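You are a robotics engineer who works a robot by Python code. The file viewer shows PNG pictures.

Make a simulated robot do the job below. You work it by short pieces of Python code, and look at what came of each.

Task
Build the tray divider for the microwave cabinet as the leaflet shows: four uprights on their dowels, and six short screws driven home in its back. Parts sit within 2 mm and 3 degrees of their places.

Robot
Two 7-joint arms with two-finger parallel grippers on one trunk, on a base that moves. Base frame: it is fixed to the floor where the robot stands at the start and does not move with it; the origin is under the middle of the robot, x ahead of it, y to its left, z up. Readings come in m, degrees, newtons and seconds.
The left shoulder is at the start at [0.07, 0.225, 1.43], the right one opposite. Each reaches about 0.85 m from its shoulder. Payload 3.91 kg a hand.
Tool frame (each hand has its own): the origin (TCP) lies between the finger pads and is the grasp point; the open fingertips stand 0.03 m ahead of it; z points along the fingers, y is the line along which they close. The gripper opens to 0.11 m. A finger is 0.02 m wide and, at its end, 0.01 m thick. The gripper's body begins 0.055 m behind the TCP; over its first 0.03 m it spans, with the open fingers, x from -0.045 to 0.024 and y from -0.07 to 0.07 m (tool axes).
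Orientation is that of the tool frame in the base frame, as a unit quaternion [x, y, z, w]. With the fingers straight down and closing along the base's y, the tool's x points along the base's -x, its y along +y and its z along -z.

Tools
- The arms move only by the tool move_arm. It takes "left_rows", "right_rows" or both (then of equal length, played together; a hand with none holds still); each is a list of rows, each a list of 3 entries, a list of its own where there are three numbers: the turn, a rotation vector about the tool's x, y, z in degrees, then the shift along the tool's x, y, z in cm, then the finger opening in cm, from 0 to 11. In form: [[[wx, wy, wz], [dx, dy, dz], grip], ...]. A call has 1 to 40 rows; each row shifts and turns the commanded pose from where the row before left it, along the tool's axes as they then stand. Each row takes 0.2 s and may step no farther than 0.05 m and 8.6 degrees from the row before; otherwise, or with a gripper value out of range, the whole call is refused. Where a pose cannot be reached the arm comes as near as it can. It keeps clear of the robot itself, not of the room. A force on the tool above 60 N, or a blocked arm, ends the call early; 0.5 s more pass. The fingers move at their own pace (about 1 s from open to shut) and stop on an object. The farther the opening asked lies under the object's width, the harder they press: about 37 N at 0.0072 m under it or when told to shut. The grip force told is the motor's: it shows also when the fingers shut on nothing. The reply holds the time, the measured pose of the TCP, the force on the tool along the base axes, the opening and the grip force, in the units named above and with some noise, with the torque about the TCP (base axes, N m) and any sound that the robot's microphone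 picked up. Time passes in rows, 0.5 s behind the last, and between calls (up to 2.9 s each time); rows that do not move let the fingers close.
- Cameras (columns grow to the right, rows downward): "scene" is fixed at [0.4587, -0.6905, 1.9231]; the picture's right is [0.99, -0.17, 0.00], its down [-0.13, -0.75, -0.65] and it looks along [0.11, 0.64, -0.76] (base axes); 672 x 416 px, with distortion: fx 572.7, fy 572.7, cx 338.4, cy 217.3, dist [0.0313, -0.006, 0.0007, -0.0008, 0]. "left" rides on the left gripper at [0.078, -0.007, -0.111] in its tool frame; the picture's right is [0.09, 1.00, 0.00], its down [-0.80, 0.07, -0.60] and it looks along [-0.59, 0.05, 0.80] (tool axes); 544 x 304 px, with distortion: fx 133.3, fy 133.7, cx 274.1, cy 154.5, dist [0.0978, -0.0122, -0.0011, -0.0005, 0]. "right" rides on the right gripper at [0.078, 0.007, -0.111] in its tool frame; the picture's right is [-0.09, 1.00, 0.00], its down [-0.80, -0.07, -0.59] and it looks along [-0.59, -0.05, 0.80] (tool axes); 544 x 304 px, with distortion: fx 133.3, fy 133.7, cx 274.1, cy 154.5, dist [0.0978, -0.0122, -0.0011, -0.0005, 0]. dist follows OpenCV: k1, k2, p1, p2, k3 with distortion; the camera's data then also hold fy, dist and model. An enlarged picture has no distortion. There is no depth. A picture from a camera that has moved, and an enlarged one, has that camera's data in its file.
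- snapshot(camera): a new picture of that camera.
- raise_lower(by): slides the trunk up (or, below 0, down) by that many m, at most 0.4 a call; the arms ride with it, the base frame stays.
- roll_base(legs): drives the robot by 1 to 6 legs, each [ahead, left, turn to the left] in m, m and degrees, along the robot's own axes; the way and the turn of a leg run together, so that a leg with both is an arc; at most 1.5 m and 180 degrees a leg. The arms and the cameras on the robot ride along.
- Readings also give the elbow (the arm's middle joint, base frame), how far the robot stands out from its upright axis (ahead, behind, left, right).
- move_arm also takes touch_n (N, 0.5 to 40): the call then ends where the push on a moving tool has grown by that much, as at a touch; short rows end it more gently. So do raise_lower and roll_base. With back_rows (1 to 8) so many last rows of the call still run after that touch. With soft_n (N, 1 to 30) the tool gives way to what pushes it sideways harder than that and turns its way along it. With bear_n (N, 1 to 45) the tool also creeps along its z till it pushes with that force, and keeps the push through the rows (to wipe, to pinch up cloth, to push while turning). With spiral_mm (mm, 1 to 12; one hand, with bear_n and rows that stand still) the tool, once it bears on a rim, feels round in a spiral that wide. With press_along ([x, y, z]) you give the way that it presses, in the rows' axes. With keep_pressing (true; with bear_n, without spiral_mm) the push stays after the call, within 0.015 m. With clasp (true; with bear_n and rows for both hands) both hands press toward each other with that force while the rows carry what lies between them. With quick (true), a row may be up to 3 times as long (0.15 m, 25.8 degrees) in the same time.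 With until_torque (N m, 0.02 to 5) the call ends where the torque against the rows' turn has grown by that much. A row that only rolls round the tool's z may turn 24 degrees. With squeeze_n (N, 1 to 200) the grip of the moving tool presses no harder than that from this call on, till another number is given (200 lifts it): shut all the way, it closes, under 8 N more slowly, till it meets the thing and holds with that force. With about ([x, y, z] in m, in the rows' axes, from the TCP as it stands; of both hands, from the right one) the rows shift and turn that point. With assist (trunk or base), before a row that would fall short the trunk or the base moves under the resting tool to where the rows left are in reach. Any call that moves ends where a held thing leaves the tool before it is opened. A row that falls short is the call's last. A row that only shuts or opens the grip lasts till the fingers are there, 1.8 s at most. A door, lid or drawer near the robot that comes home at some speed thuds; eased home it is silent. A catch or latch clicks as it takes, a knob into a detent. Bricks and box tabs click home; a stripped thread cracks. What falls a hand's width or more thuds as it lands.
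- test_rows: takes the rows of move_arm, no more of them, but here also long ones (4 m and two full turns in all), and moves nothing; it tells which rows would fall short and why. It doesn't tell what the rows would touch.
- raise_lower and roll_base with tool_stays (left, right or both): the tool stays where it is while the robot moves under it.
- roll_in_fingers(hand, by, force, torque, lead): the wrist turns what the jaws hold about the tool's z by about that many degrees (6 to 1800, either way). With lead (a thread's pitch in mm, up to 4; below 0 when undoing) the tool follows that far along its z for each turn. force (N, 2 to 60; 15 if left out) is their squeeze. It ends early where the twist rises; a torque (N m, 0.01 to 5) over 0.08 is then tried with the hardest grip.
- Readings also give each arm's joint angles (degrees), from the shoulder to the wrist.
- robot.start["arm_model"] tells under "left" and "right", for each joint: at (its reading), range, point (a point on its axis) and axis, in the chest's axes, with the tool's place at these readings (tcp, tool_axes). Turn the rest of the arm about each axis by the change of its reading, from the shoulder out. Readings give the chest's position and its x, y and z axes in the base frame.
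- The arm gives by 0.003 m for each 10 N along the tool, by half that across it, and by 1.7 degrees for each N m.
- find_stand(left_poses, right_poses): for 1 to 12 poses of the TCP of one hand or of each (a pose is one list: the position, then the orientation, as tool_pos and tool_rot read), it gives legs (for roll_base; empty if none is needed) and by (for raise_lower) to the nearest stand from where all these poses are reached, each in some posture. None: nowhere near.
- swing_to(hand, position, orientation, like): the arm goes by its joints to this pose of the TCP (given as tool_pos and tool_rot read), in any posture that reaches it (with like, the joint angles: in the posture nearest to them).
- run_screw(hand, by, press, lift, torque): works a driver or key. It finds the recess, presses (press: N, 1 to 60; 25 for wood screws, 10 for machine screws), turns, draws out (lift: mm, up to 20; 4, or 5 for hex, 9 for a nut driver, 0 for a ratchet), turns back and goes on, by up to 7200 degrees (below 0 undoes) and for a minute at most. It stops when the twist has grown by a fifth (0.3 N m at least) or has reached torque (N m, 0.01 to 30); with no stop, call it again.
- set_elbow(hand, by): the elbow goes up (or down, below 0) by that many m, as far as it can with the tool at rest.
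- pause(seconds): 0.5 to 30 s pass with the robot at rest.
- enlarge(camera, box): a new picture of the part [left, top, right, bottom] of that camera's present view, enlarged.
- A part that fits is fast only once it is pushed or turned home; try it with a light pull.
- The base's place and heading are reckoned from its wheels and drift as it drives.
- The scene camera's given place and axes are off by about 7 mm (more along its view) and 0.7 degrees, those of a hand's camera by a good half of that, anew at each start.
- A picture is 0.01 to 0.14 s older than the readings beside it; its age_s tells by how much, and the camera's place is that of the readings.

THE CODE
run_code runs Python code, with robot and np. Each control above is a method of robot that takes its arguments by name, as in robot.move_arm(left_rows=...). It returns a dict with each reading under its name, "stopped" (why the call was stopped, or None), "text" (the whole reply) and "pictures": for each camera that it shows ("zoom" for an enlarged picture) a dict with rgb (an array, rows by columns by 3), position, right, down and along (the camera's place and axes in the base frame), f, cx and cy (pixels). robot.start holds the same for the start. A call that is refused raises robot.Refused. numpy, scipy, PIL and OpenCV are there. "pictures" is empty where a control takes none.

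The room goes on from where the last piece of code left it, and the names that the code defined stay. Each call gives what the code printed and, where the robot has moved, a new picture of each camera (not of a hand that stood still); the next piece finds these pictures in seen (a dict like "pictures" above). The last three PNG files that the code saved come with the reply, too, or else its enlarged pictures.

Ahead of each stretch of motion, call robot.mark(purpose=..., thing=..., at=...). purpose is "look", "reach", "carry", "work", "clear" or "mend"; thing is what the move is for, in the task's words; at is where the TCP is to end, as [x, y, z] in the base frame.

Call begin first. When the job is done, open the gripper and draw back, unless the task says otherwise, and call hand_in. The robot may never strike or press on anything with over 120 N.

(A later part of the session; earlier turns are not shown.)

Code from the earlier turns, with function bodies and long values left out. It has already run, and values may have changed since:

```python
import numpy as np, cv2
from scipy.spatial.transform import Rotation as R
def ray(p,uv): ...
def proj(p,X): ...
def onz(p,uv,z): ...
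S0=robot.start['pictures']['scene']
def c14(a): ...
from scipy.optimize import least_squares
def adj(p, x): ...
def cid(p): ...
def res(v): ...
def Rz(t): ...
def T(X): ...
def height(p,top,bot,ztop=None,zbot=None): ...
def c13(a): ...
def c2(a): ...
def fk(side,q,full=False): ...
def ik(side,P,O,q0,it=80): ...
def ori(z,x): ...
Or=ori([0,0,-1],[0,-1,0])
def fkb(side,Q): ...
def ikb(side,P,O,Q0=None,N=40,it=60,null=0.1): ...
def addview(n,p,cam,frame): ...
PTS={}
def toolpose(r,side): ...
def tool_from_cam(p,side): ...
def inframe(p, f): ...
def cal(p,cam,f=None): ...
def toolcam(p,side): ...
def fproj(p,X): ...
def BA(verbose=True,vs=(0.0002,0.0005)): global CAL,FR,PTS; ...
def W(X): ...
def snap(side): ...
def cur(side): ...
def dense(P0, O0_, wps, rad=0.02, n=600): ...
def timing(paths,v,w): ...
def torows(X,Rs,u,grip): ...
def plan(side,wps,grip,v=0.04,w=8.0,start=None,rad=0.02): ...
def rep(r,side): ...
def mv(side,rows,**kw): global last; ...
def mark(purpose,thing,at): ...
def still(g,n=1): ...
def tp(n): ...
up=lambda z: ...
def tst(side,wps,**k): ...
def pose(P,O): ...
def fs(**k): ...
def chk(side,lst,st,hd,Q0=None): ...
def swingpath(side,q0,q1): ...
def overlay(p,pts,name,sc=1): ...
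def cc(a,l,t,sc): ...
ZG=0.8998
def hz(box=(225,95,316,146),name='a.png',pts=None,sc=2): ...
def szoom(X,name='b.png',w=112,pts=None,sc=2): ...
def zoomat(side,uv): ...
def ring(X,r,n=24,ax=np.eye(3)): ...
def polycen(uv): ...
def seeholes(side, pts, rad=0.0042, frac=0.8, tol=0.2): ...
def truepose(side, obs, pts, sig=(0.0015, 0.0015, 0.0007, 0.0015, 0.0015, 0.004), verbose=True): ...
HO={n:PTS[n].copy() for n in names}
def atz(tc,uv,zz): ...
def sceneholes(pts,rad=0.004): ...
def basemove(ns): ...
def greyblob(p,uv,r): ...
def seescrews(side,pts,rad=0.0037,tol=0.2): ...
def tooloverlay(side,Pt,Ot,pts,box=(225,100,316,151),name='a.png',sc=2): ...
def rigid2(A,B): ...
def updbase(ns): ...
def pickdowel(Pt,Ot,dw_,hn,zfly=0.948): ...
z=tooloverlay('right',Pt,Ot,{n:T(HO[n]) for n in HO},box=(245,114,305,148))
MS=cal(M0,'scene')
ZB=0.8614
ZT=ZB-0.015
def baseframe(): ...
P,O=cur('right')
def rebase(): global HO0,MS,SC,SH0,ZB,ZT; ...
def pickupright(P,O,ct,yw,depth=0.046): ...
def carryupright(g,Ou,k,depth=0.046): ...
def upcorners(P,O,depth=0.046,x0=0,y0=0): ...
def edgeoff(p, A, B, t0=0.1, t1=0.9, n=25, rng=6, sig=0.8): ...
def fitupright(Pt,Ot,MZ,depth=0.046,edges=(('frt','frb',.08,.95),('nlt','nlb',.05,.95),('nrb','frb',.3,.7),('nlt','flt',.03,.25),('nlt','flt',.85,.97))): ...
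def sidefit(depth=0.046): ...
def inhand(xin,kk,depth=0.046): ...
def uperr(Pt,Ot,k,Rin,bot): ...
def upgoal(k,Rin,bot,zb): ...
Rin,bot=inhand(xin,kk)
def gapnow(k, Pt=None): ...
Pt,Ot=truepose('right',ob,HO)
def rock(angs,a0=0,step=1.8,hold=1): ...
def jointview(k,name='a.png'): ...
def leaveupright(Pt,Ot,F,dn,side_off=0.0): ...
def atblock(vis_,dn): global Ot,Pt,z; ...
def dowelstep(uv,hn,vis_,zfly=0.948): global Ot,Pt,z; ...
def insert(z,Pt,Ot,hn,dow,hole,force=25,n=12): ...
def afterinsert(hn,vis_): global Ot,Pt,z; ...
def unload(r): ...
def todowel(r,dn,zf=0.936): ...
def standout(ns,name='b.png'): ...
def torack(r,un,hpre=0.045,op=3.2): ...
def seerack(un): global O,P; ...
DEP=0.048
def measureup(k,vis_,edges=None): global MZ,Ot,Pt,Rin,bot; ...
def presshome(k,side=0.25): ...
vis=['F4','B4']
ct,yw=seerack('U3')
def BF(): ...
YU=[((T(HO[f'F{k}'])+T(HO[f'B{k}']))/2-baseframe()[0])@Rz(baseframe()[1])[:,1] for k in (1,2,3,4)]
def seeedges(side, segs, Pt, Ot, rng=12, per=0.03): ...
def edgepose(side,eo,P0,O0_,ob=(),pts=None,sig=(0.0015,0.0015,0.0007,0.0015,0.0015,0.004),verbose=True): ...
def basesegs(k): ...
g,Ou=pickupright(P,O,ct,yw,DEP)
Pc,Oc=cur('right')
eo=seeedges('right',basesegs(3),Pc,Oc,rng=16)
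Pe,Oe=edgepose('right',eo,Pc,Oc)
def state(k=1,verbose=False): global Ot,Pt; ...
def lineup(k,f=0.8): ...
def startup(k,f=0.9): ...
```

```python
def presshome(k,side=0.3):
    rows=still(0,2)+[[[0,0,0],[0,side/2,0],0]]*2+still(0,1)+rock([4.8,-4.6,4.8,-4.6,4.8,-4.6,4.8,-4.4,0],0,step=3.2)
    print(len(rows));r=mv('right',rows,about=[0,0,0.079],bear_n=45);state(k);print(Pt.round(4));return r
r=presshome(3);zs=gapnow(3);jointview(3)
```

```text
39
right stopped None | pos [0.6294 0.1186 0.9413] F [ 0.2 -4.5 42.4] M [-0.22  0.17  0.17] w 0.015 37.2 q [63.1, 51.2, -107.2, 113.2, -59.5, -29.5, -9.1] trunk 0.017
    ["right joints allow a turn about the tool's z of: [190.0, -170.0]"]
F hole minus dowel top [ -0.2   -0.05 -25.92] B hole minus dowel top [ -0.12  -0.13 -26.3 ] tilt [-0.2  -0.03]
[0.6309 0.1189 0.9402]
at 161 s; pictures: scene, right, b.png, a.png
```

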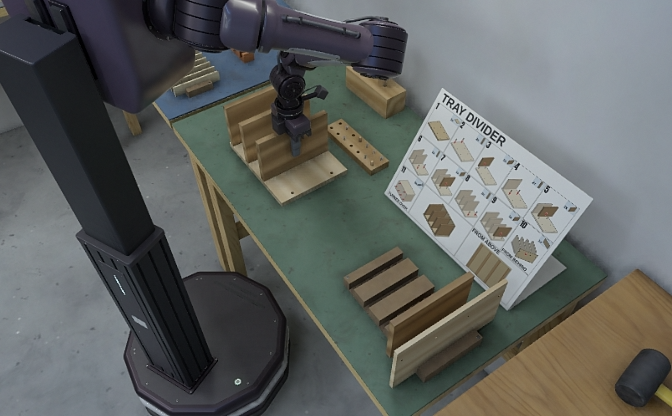

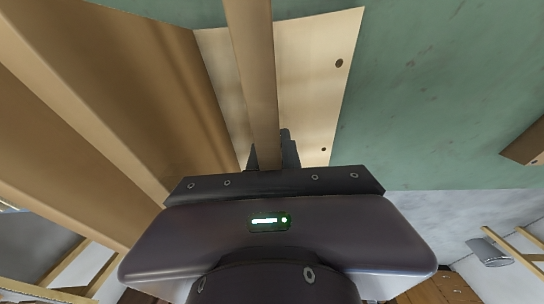

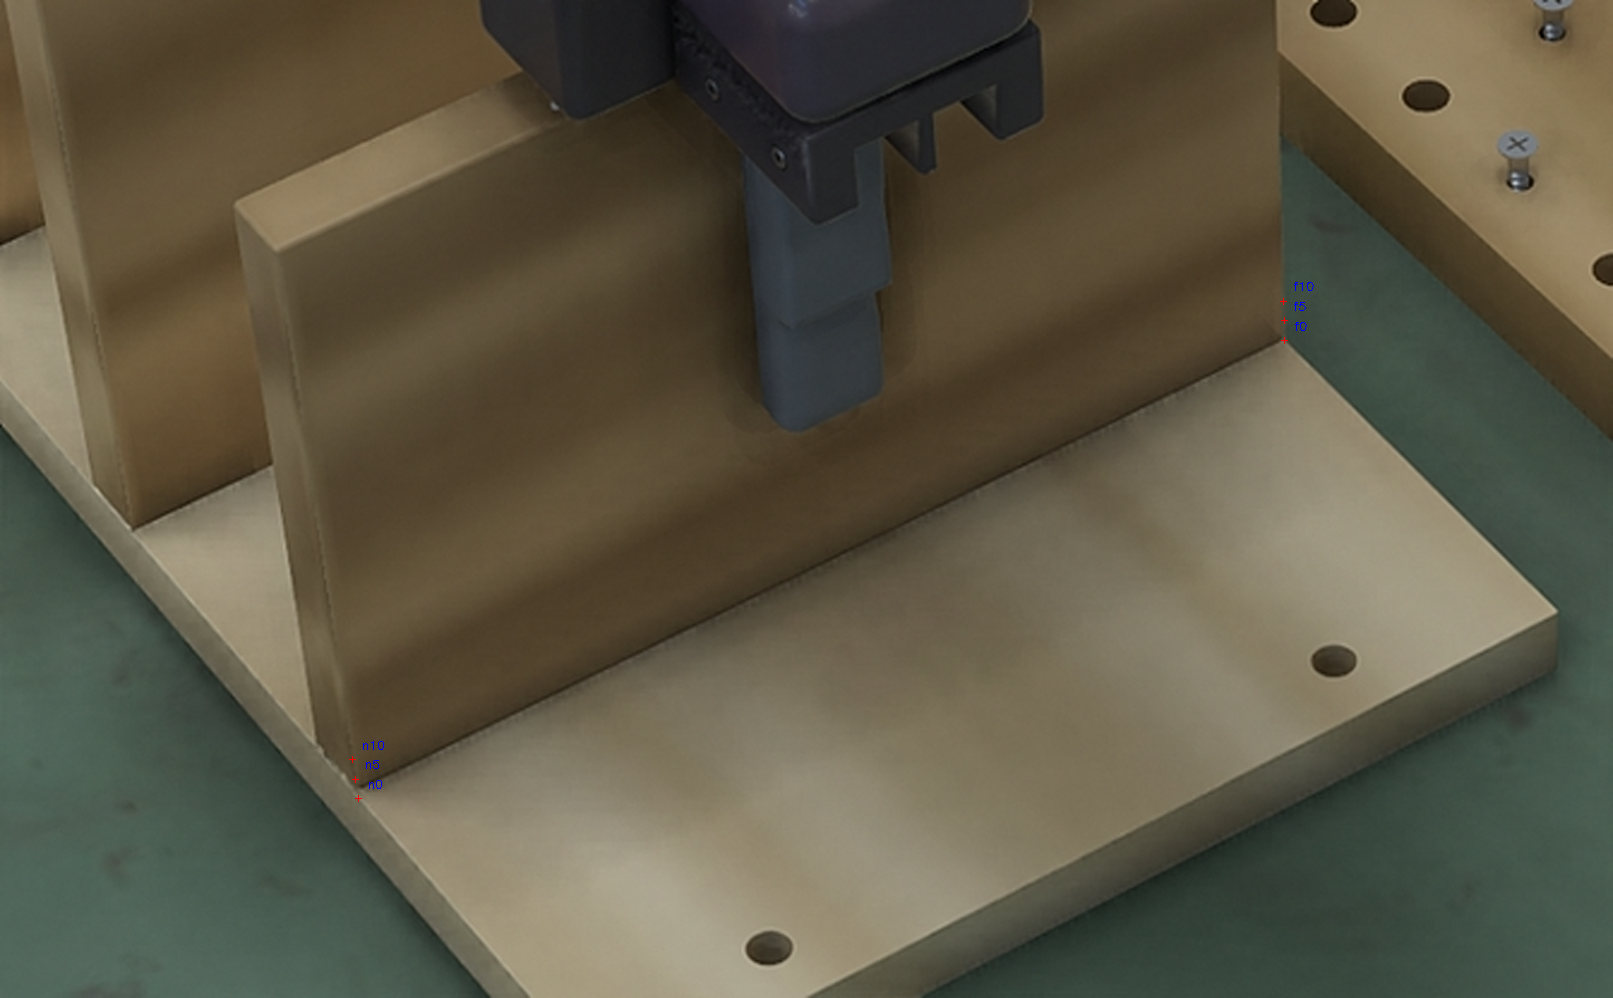

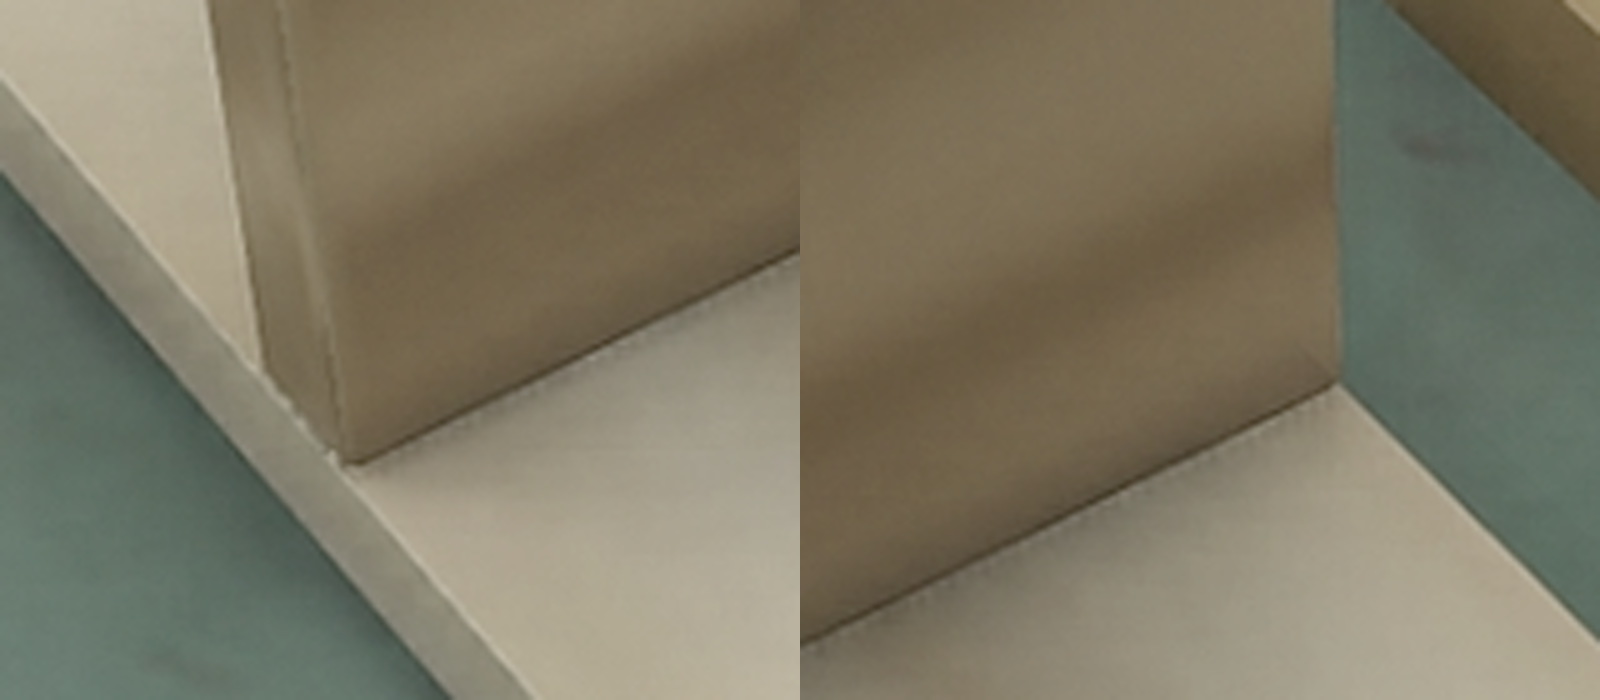

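```python
r=mv('right',rock([4.8,0],0,step=3.2)+still(0,1),about=[0,0,0.079],bear_n=45);state(3);print(Pt.round(4));jointview(3)
```

```text
right stopped None | pos [0.629  0.1187 0.941 ] F [ 1.9 -5.4 44.7] M [-0.18  0.17 -0.04] w 0.015 36.6 q [62.8, 51.2, -107.0, 113.4, -59.5, -30.3, -9.0] trunk 0.017
    ["right joints allow a turn about the tool's z of: [190.0, -170.0]"]
F hole minus dowel top [  0.13  -0.03 -26.71] B hole minus dowel top [  0.21  -0.13 -26.1 ] tilt [ 0.28 -0.09]
[0.6306 0.119  0.9399]
at 163 s; pictures: scene, a.png
```

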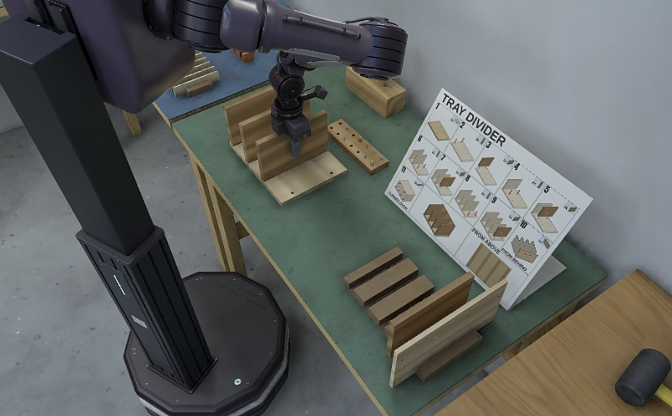

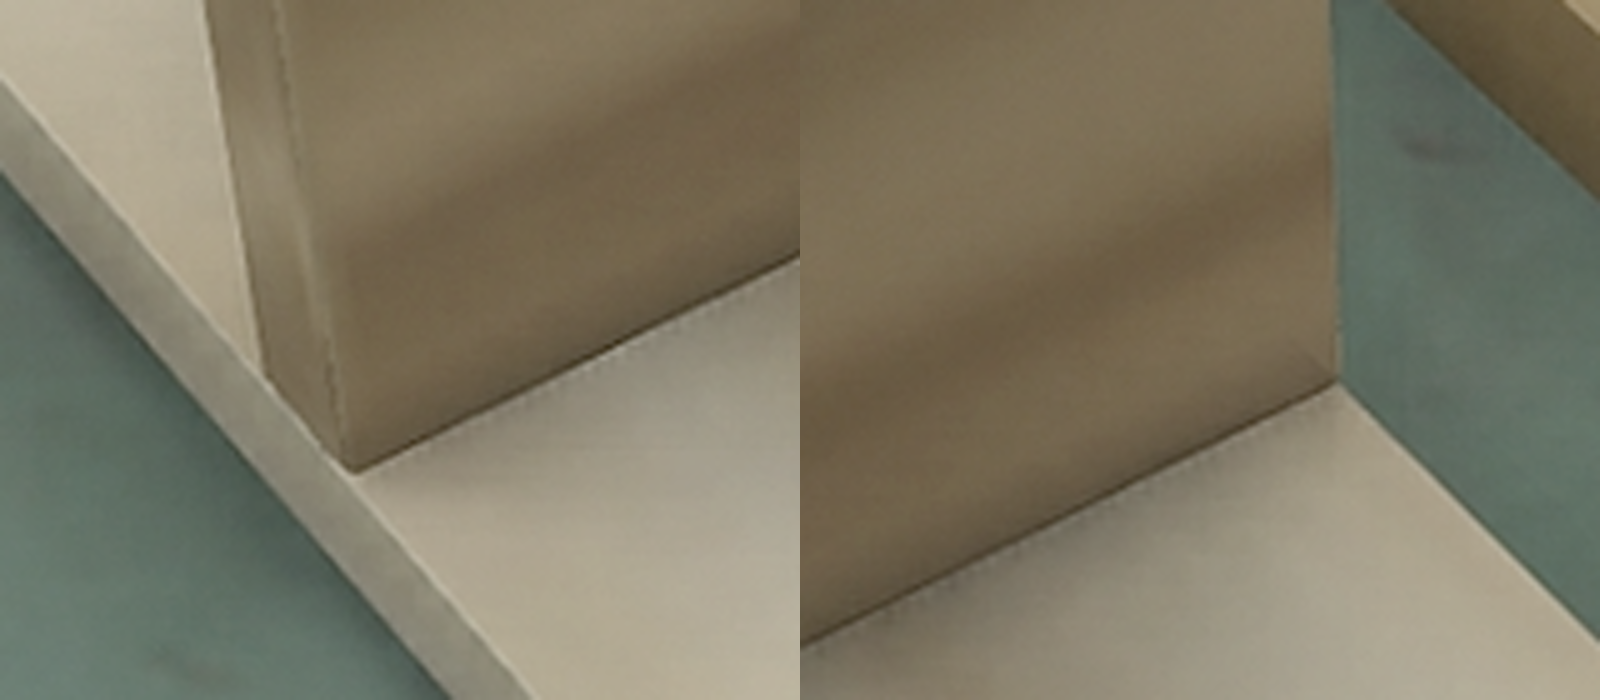

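```python
PTS['dN6']=onz(MS,c14((1316,485)),0.8808);print(tp('dN6'))
rows,g=leaveupright(Pt,Ot,44.7,'dF3',-0.002)
mark('reach','dowel',g)
r=mv('right',rows);atblock(vis,'dF3')
```

```text
[ 0.78740516 -0.00439244  0.8808    ]
18 every row is in reach
right stopped None | pos [0.8176 0.0798 0.9169] F [ 0.8 -0.5 -0.8] M [ 0.03 -0.   -0.01] w 0.0177 0.0 q [64.1, 48.7, -99.8, 79.2, -58.0, -11.2, 53.1] trunk 0.017
    ["right joints allow a turn about the tool's z of: [130.0, -240.0]"]
base yaw 0.38 res {'F4': np.float64(0.02), 'B4': np.float64(0.02)} shift F1,B4 [3.27 0.78 0.  ] [4.91 1.56 0.  ]
[('F4', np.float64(1.03)), ('B4', np.float64(1.03))] res [-0.2 -0.2  0.3  0.1] d mm/mrad [-0.26 -1.2  -1.29  0.11 -1.89  2.68]
[0.8168 0.0803 0.9162] [-0.03  0.03 -0.4 ]
at 167 s; pictures: scene, right, a.png
```

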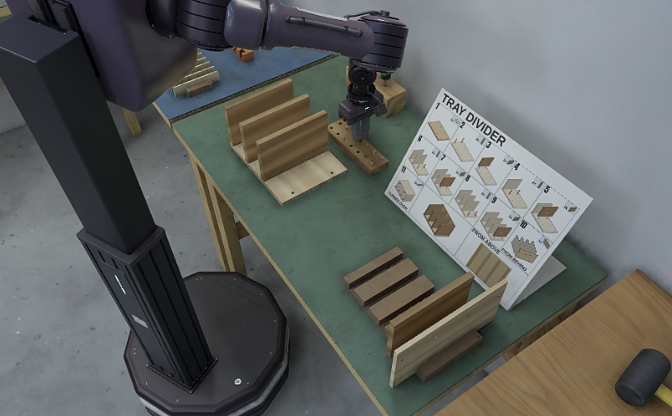

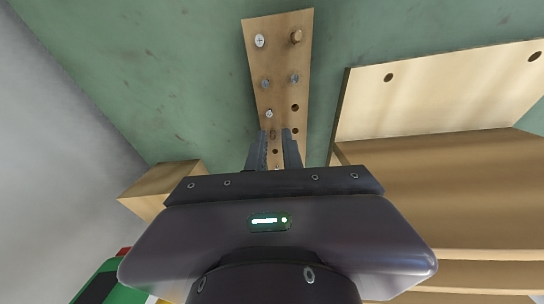

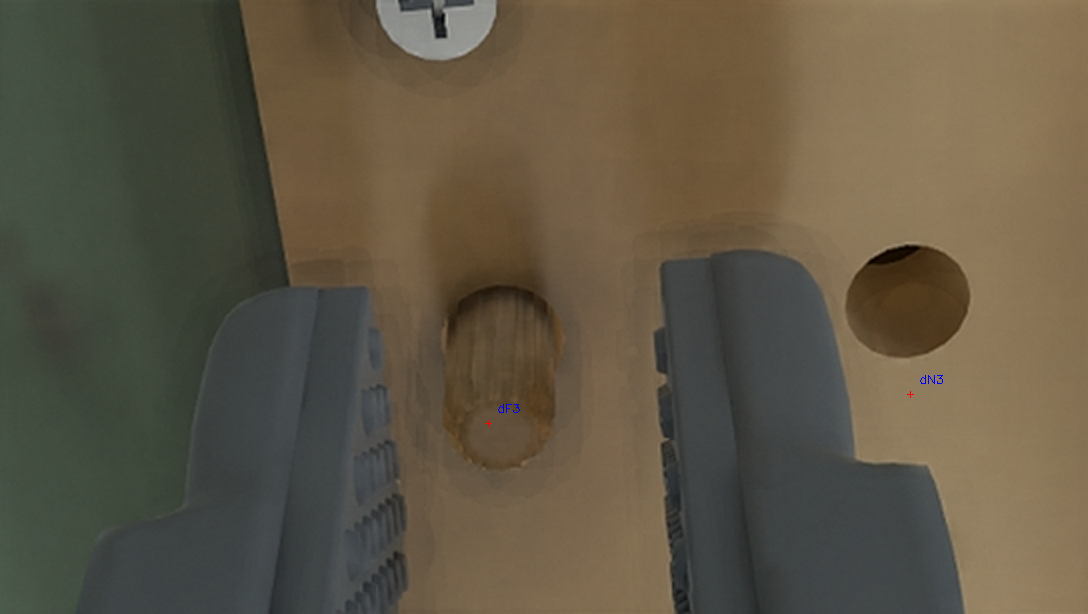

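```python
def lastpose(hn=None,verbose=True):
    global Pt,Ot
    f=BF();sg=[(f(0.095,-0.135),f(-0.095,-0.135)),(f(0.1,-0.13),f(0.1,-0.07)),(f(-0.1,-0.13),f(-0.1,-0.07))]
    Pc,Oc=cur('right');eo=seeedges('right',sg,Pc,Oc,rng=16)
    ob=seeholes('right',{n:HO[n] for n in vis if n!=hn},0.004)
    Pt,Ot=edgepose('right',eo,Pc,Oc,ob,HO,verbose=verbose)
def dowelstep2(uv,hn,via=None,zfly=0.948):
    global z
    tc=toolcam(z,'right');dt_=atz(tc,cc(uv,0,0,2),Pt[2]-0.8808);dw_=Pt+Ot@dt_;print('dowel',(dt_*1000).round(2),dw_.round(4))
    g=np.array([dw_[0],dw_[1],ZG]);mark('reach','dowel',g)
    r=mv('right',plan('right',[(g+up(0.009),Or),(g,Or)],1.8,v=0.008,start=(Pt,Ot),rad=0.004)+still(0))
    assert r['stopped'] is None and 0.005<r['right_grip_width']<0.008
    h=T(HO[hn]);t1=np.array([h[0],h[1],0.919]);mark('carry','dowel',t1-up(0.018))
    rows=plan('right',[(np.r_[g[:2],zfly],Or,0.02)]+([(np.r_[via,zfly],Or,0.04)] if via else [])+[(np.r_[h[:2],zfly-0.004],Or,0.016),(t1,Or)],0,v=0.04,start=(g,Or))
    t=robot.test_rows(right_rows=rows)['text'];assert 'every row' in t,t
    r=mv('right',rows);lastpose(hn)
    print(t1.round(4),Pt.round(4),'hole in tool',((T(HO[hn])-Pt)@Ot*1000).round(2))
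    z=tooloverlay('right',Pt,Ot,{n:T(HO[n]) for n in HO},box=(245,108,305,142))
dowelstep2((499,432),'F4',via=[0.77,0.042])
```

```text
dowel [-4.79 -2.2  35.45] [0.819  0.0851 0.8808]
right stopped None | pos [0.8223 0.0869 0.901 ] F [ 0.9 -0.1  2. ] M [ 0.04 -0.04  0.01] w 0.0063 36.6 q [62.9, 45.9, -100.1, 75.2, -56.5, -10.7, 51.5] trunk 0.017
    ["right joints allow a turn about the tool's z of: [140.0, -240.0]"]
right stopped None | pos [0.5754 0.0392 0.9199] F [-0.5 -0.3 -0.2] M [ 0.04 -0.02  0.01] w 0.0062 36.7 q [50.5, 66.3, -107.9, 121.2, -45.7, -38.9, 65.1] trunk 0.017
    ["right joints allow a turn about the tool's z of: [110.0, -250.0]"]
edges [0.1, 0.1, 0.1, -0.1, -0.1, 0.2, -0.2, -0.0, 0.0, 0.0] d [-0.63 -0.36  0.67  0.08 -0.6   2.08]
[0.5715 0.0385 0.919 ] [0.5748 0.0385 0.9201] hole in tool [-0.16  3.03 58.4 ]
at 172 s; pictures: scene, right, a.png
```

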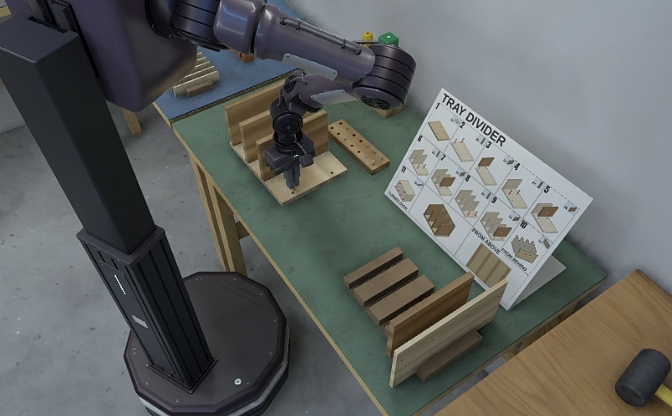

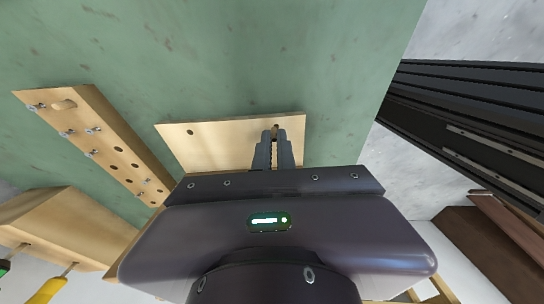

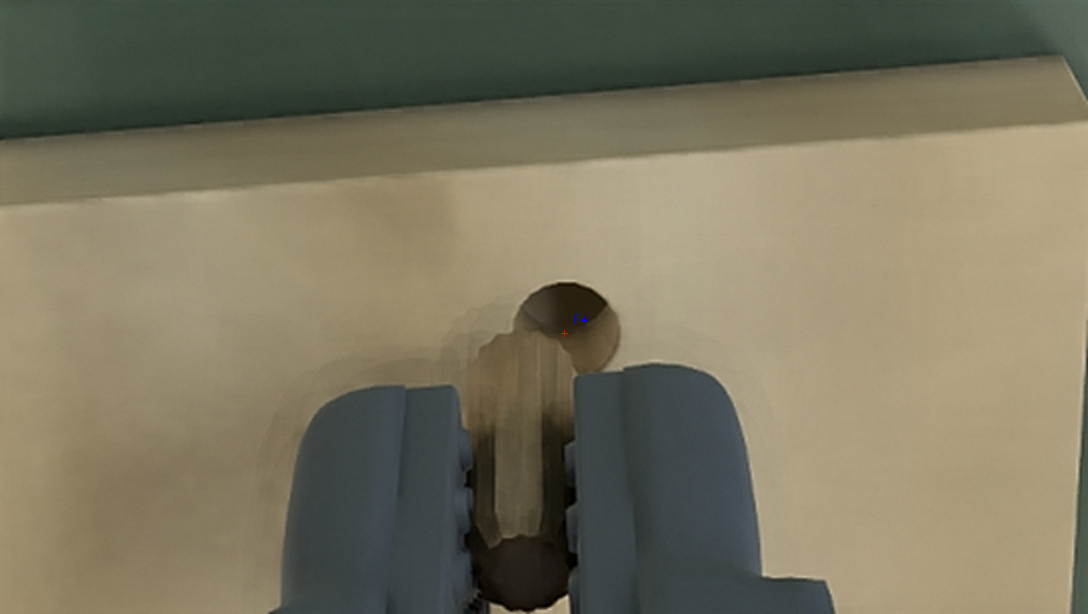

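```python
mark('work','dowel',T(HO['F4'])+up(0.04))
r=mv('right',[[[0,0,0],[-0.06,0.18,0.2],0],[[0,0,0],[-0.03,0.12,0.25],0]]);lastpose('F4')
print('hole in tool',((T(HO['F4'])-Pt)@Ot*1000).round(2))
z=tooloverlay('right',Pt,Ot,{n:T(HO[n]) for n in HO},box=(245,108,305,142))
```

```text
right stopped None | pos [0.5718 0.0412 0.9151] F [-0.5  0.1  0.4] M [-0.   -0.01  0.01] w 0.0062 37.2 q [49.8, 65.4, -108.2, 120.8, -45.0, -39.6, 65.0] trunk 0.017
    ["right joints allow a turn about the tool's z of: [110.0, -250.0]"]
edges [0.1, 0.1, 0.1, -0.1, -0.2, 0.2, 0.0, 0.0, 0.0, -0.1] d [-1.49 -0.55 -0.45  0.    0.22 -0.08]
hole in tool [ 1.61 -1.69 54.12]
at 172 s; pictures: scene, right, a.png
```

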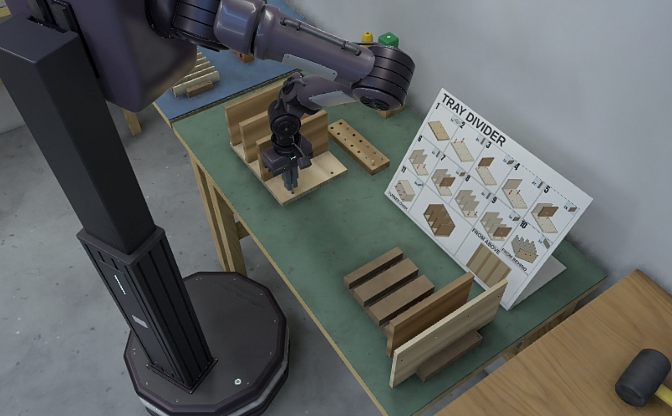

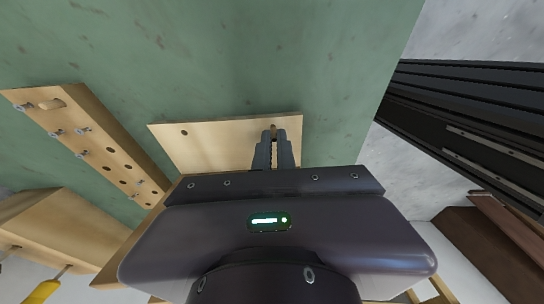

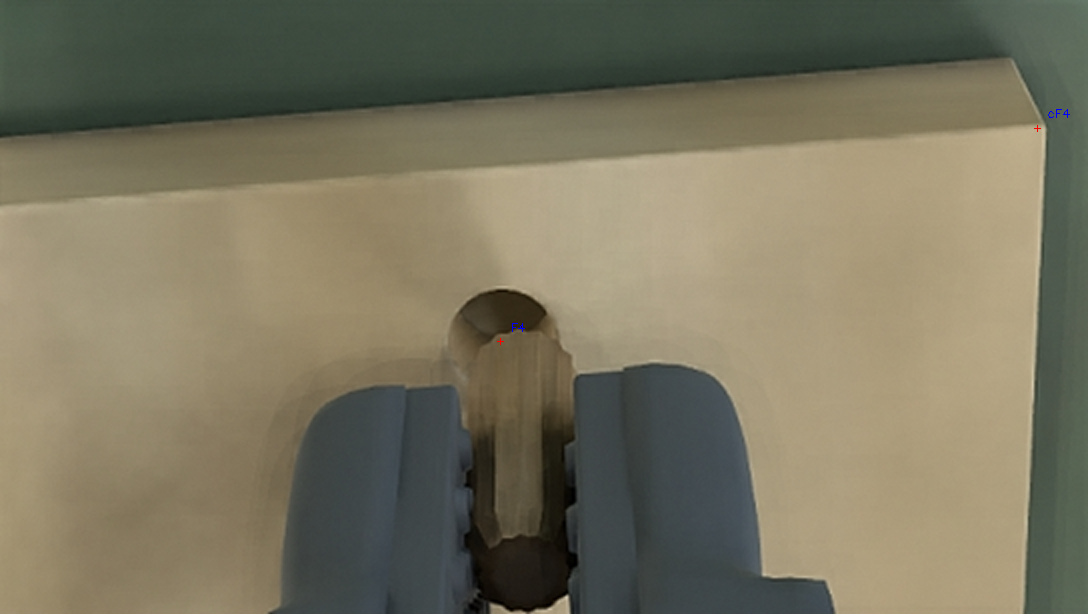

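```python
r=mv('right',[[[0,0,0],[0.06,-0.11,0.1],0],[[0,0,0],[0,0,0.15],0]]+[[[0,0,0],[0,0,0.18],0]]*3);lastpose('F4')
print('hole in tool',((T(HO['F4'])-Pt)@Ot*1000).round(2))
z=tooloverlay('right',Pt,Ot,{n:T(HO[n]) for n in HO},box=(245,108,305,142))
```

```text
right stopped None | pos [0.5728 0.0399 0.9084] F [-0.   0.4  0.9] M [0.02 0.01 0.02] w 0.0062 36.7 q [49.1, 64.7, -108.4, 119.1, -43.5, -39.2, 63.8] trunk 0.017
    ["right joints allow a turn about the tool's z of: [110.0, -250.0]"]
edges [0.2, 0.1, 0.0, -0.1, -0.1, 0.1, -0.1, 0.1, 0.0, 0.0] d [-1.19  0.48  0.65 -0.02 -0.12 -0.28]
hole in tool [ 1.82 -0.03 45.85]
at 174 s; pictures: scene, right, a.png
```

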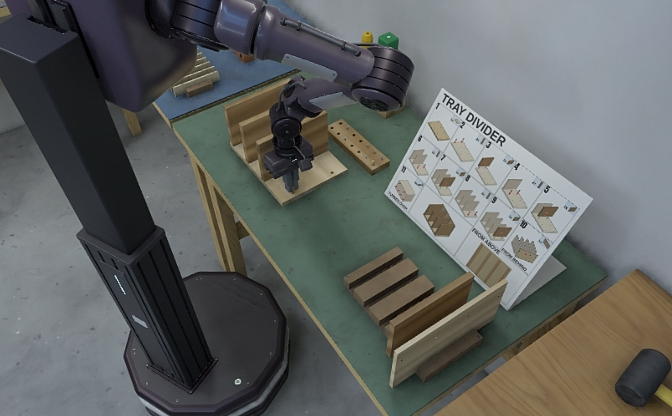

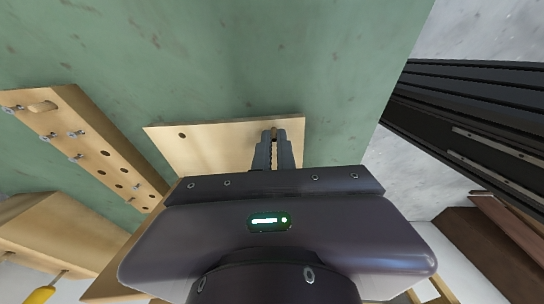

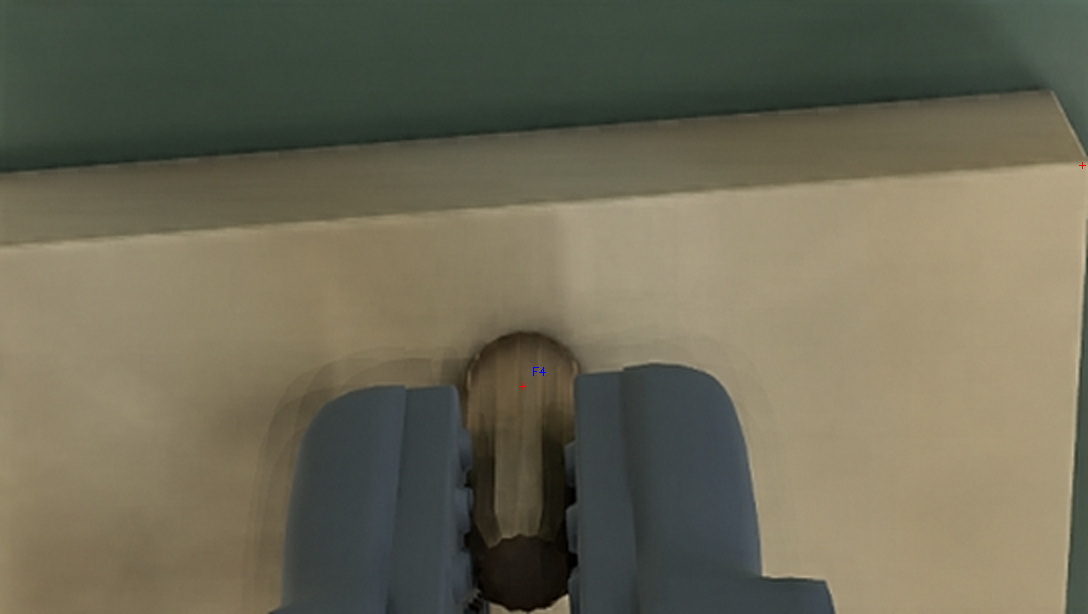

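```python
r=mv('right',[[[0,0,0],[0,0,0.2],0]]*8,touch_n=25);lastpose('F4')
print('hole in tool',((T(HO['F4'])-Pt)@Ot*1000).round(2))
SS=cal(S0,'scene')
bl=T(onz(SS,(385,196),ZT));br=T(onz(SS,(508,310),ZT));print(bl,br)
dd=(br-bl)/np.linalg.norm(br-bl)
for uv,p0 in (((442.5,88),bl),((593,199),br)):
    d=T(ray(SS,uv));o=T(SS['position']);print(o+d*((p0-o)@dd)/(d@dd))
```

```text
right stopped None | pos [0.5736 0.0406 0.8982] F [ 2.7 -0.5 17.9] M [-0.06 -0.04  0.02] w 0.0063 37.1 q [50.0, 63.4, -110.7, 117.5, -41.3, -39.1, 63.2] trunk 0.017
    ["right joints allow a turn about the tool's z of: [120.0, -250.0]"]
edges [0.2, 0.1, 0.1, 0.1, -0.2, 0.1, -0.0, -0.0, -0.1, 0.1] d [-0.3  -0.44  0.67  0.05 -0.23  0.24]
hole in tool [ 2.18 -0.   36.06]
[ 0.76060545 -0.09713501  0.84671437] [ 0.76726585 -0.51061611  0.84671437]
[ 0.91084074 -0.09471501  1.11287544]
[ 0.91987835 -0.50815781  1.10332588]
at 176 s; pictures: scene, right, 926_zoom.png, 927_zoom.png, 929_zoom.png
```

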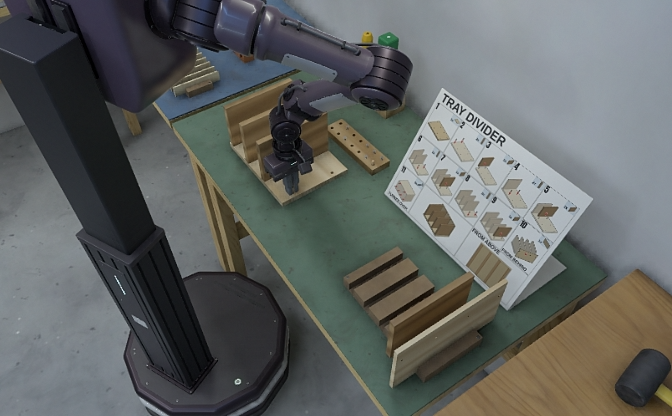

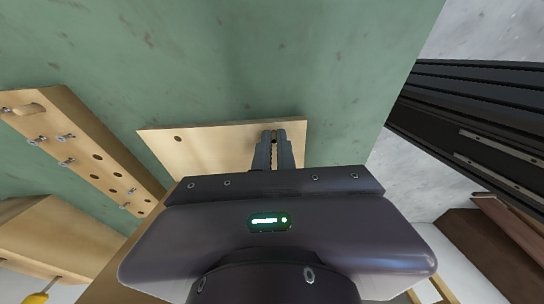

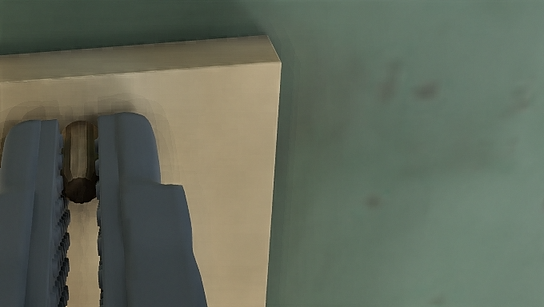

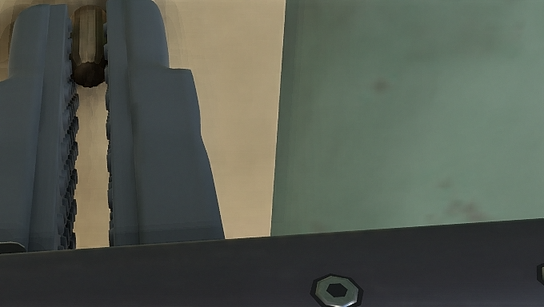

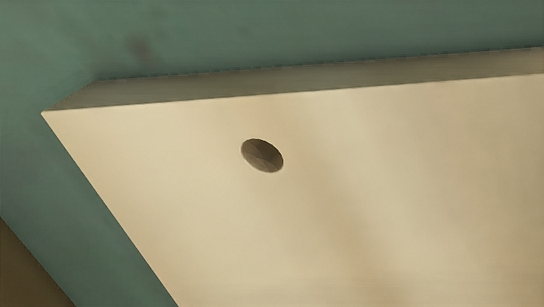

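```python
vis=['B4']
r=todowel(r,'dN6');lastpose()
print(Pt.round(4));z=tooloverlay('right',Pt,Ot,{n:tp(n) for n in PTS if n[0] in 'ds'},box=(245,114,305,148));zs=standout(['F4'])
```

```text
right stopped None | pos [ 0.7876 -0.0058  0.9163] F [0.6 0.5 0.5] M [-0.01 -0.02  0.02] w 0.0182 0.0 q [60.8, 63.5, -100.5, 88.9, -52.6, -11.4, 46.7] trunk 0.017
    ["right joints allow a turn about the tool's z of: [130.0, -230.0]"]
edges [0.2, -0.0, -0.0, -0.0, 0.0, -0.0, -0.1, -0.0, -0.0, -0.1] d [-0.49 -0.4  -0.44 -0.21 -0.8  -1.09]
[ 0.7869 -0.0057  0.9155]
at 179 s; pictures: scene, right, a.png, b.png
```

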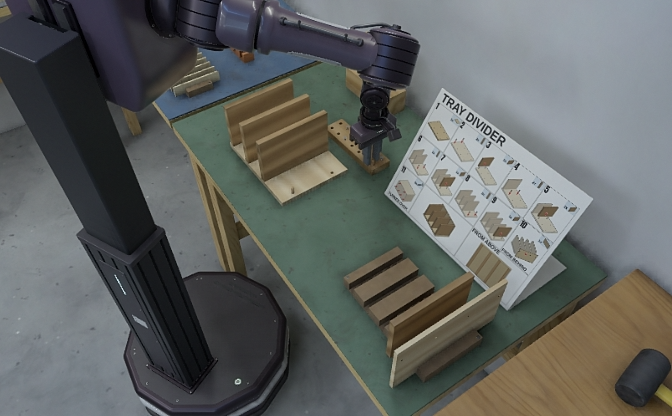

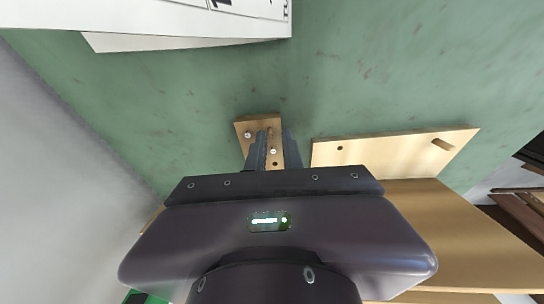

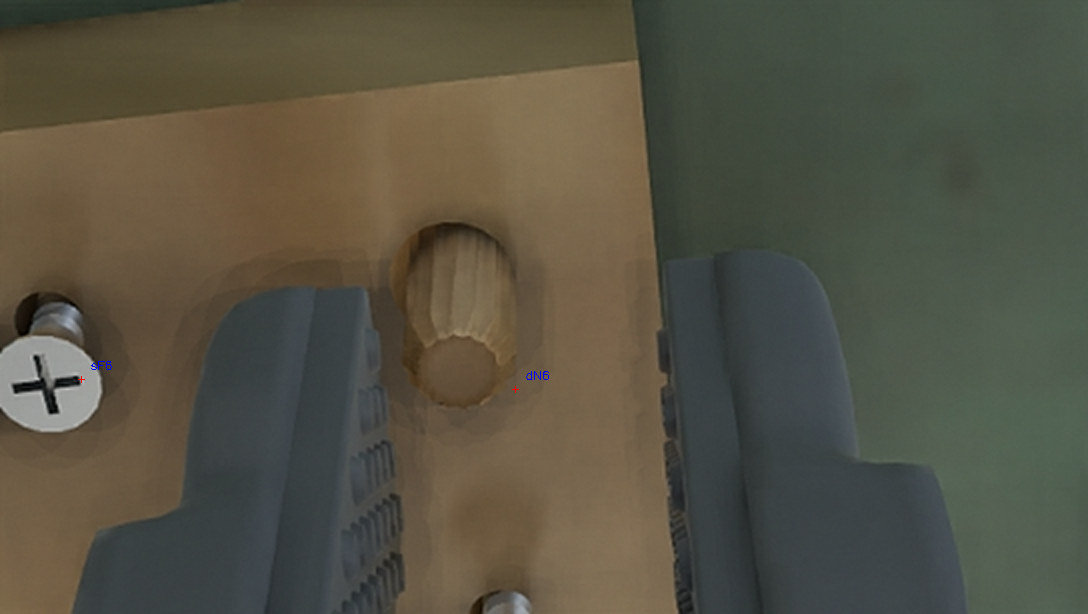

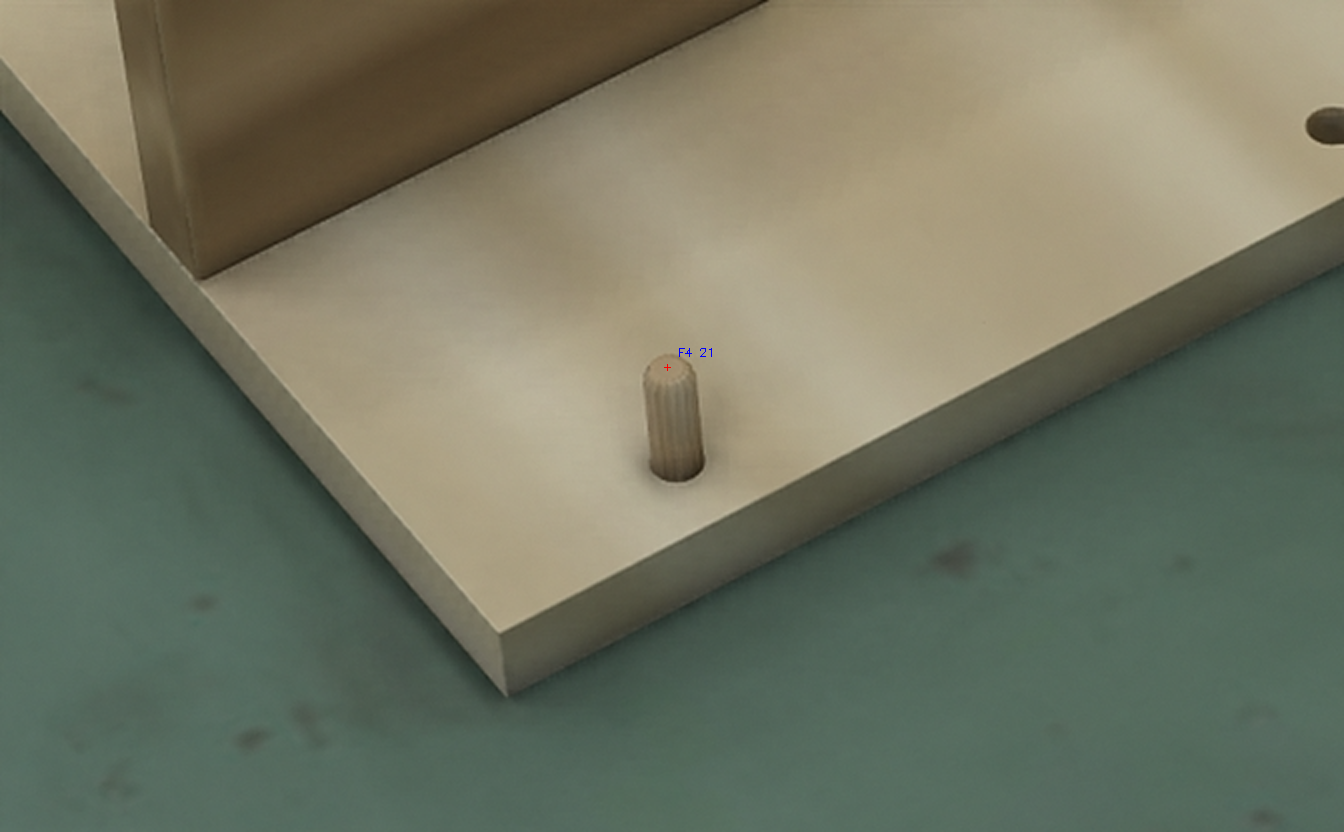

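```python
dowelstep2((460,369),'B4')
```

```text
dowel [ 0.83 -4.35 34.65] [ 0.791  -0.0063  0.8808]
right stopped None | pos [ 0.7922 -0.0063  0.901 ] F [-1.1 -0.5  4.2] M [-0.06  0.01 -0.02] w 0.006 36.8 q [59.5, 61.5, -100.9, 85.9, -50.9, -11.5, 45.4] trunk 0.017
    ["right joints allow a turn about the tool's z of: [130.0, -230.0]"]
right stopped None | pos [0.6956 0.039  0.919 ] F [0.  0.1 0.3] M [ 0.01  0.   -0.01] w 0.006 37.0 q [59.3, 64.1, -103.8, 106.6, -52.3, -23.6, 59.8] trunk 0.017
    ["right joints allow a turn about the tool's z of: [120.0, -240.0]"]
edges [0.0, -0.1, -0.1, 0.0, 0.1, 0.0, 0.1, -0.0, -0.0, -0.0] d [-1.11 -1.04 -1.56 -0.1  -0.36  2.09]
[0.6914 0.0375 0.919 ] [0.6935 0.0379 0.9191] hole in tool [ 0.22  2.09 57.37]
at 182 s; pictures: scene, right, a.png
```

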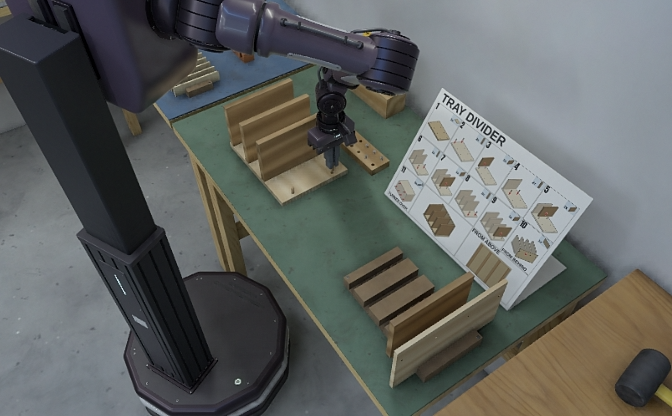

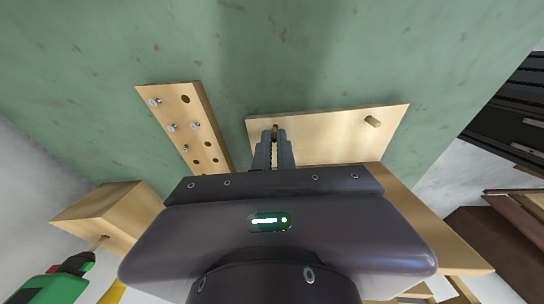

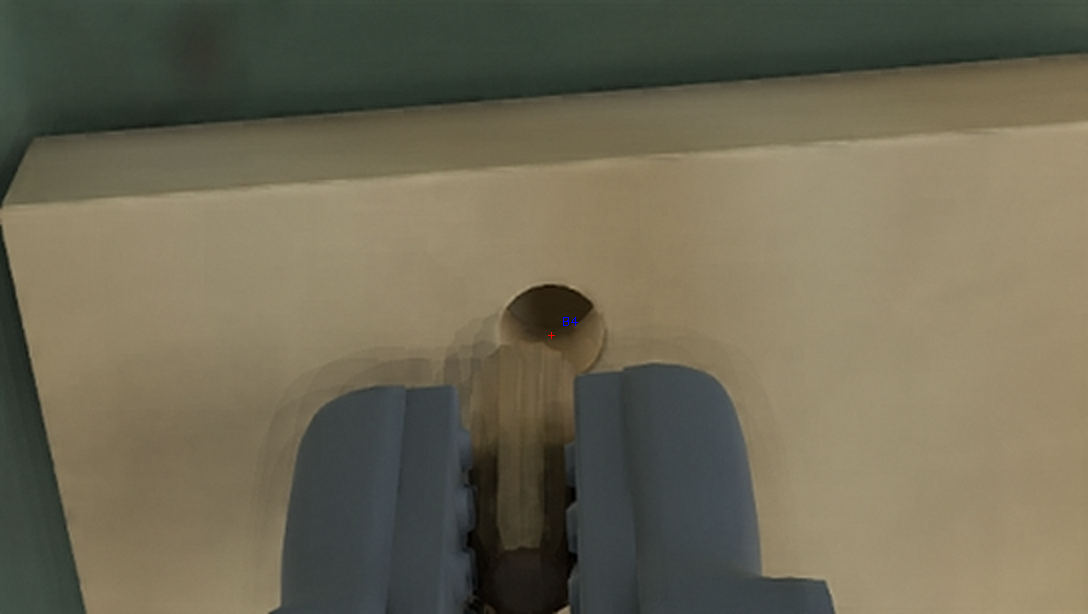

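```python
mark('work','dowel',T(HO['B4'])+up(0.04))
r=mv('right',[[[0,0,0],[0.01,0.12,0.2],0],[[0,0,0],[0,0.05,0.25],0]]+[[[0,0,0],[0,0,0.17],0]]*4);lastpose('B4')
e=(T(HO['B4'])-Pt)@Ot*1000;print('hole in tool',e.round(2))
if e[2]<48 and r['right_wrist_force'][2]<6:
    r=mv('right',[[[0,0,0],[0,0,0.2],0]]*8,touch_n=25);lastpose('B4')
    print('hole in tool',((T(HO['B4'])-Pt)@Ot*1000).round(2))
z=tooloverlay('right',Pt,Ot,{n:T(HO[n]) for n in HO},box=(245,114,305,148))
```

```text
right stopped None | pos [0.6899 0.0374 0.9127] F [-1.  -0.5  8.8] M [-0.05  0.04  0.  ] w 0.006 36.9 q [58.2, 63.5, -104.1, 105.6, -50.9, -23.9, 59.0] trunk 0.017
    ["right joints allow a turn about the tool's z of: [120.0, -240.0]"]
edges [0.1, -0.0, -0.1, 0.0, 0.1, 0.0, 0.1, -0.0, 0.0, -0.1] d [ 0.2  -0.76 -1.01 -0.07 -0.33  0.13]
hole in tool [-0.35 -2.35 49.81]
at 184 s; pictures: scene, right, a.png
```

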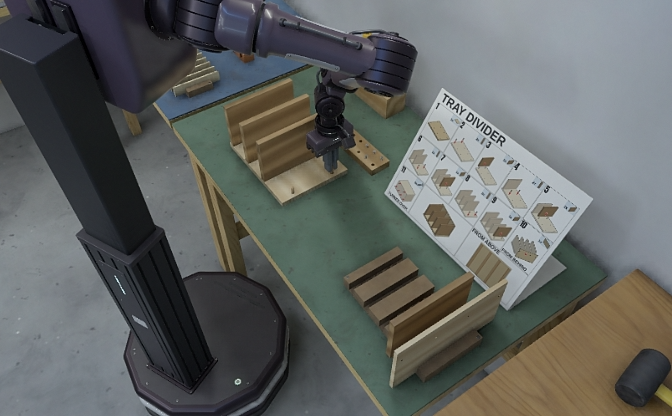

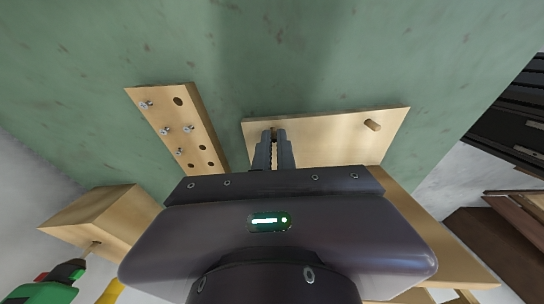

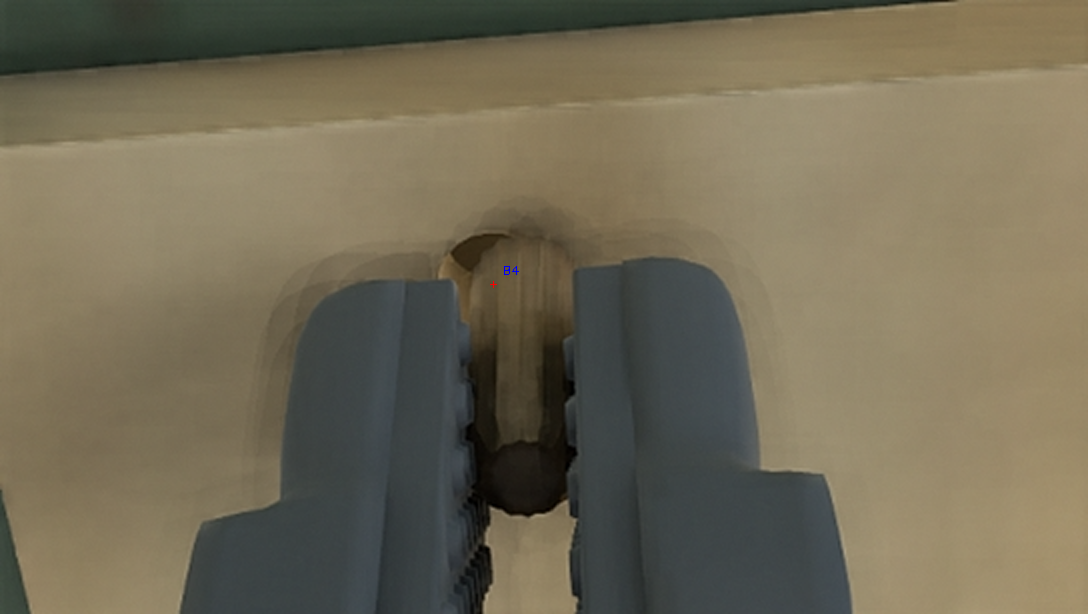

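```python
mark('mend','dowel',T(HO['B4'])+up(0.04))
r=mv('right',[[[0,0,0],[0,-0.03,-0.27],0],[[0,0,0],[-0.02,-0.1,0],0],[[0,0,0],[-0.01,-0.08,0],0]]+[[[0,0,0],[0,0,0.13],0]]*3);lastpose('B4')
e=(T(HO['B4'])-Pt)@Ot*1000;print('hole in tool',e.round(2))
if e[2]<48 and r['right_wrist_force'][2]<6:
    mark('work','dowel',T(HO['B4'])+up(0.04))
    r=mv('right',[[[0,0,0],[0,0,0.2],0]]*8,touch_n=25);lastpose('B4')
    print('hole in tool',((T(HO['B4'])-Pt)@Ot*1000).round(2))
z=tooloverlay('right',Pt,Ot,{n:T(HO[n]) for n in HO},box=(245,114,305,148))
```

```text
right stopped None | pos [0.6932 0.0386 0.9082] F [0.1 1.1 2.1] M [ 0.01 -0.05  0.01] w 0.006 37.5 q [57.9, 63.3, -104.0, 105.1, -50.4, -23.9, 58.6] trunk 0.017
    ["right joints allow a turn about the tool's z of: [120.0, -240.0]"]
edges [0.1, -0.1, -0.1, 0.1, -0.0, 0.0, 0.1, -0.0, -0.0, -0.0] d [-1.04  0.35 -0.53  0.   -0.2   0.35]
hole in tool [ 0.48  0.21 47.12]
right stopped None | pos [0.6931 0.0396 0.897 ] F [-1.4 -0.9 18.6] M [-0.04  0.04  0.  ] w 0.0061 37.3 q [56.7, 61.9, -104.1, 102.8, -49.0, -23.8, 57.7] trunk 0.017
    ["right joints allow a turn about the tool's z of: [120.0, -240.0]"]
edges [0.0, -0.1, -0.1, 0.0, 0.1, 0.0, -0.0, -0.0, 0.1, -0.1] d [-1.55  0.26  0.86 -0.1   0.19  2.43]
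hole in tool [ 1.54  0.12 35.98]
at 187 s; pictures: scene, right, a.png
```

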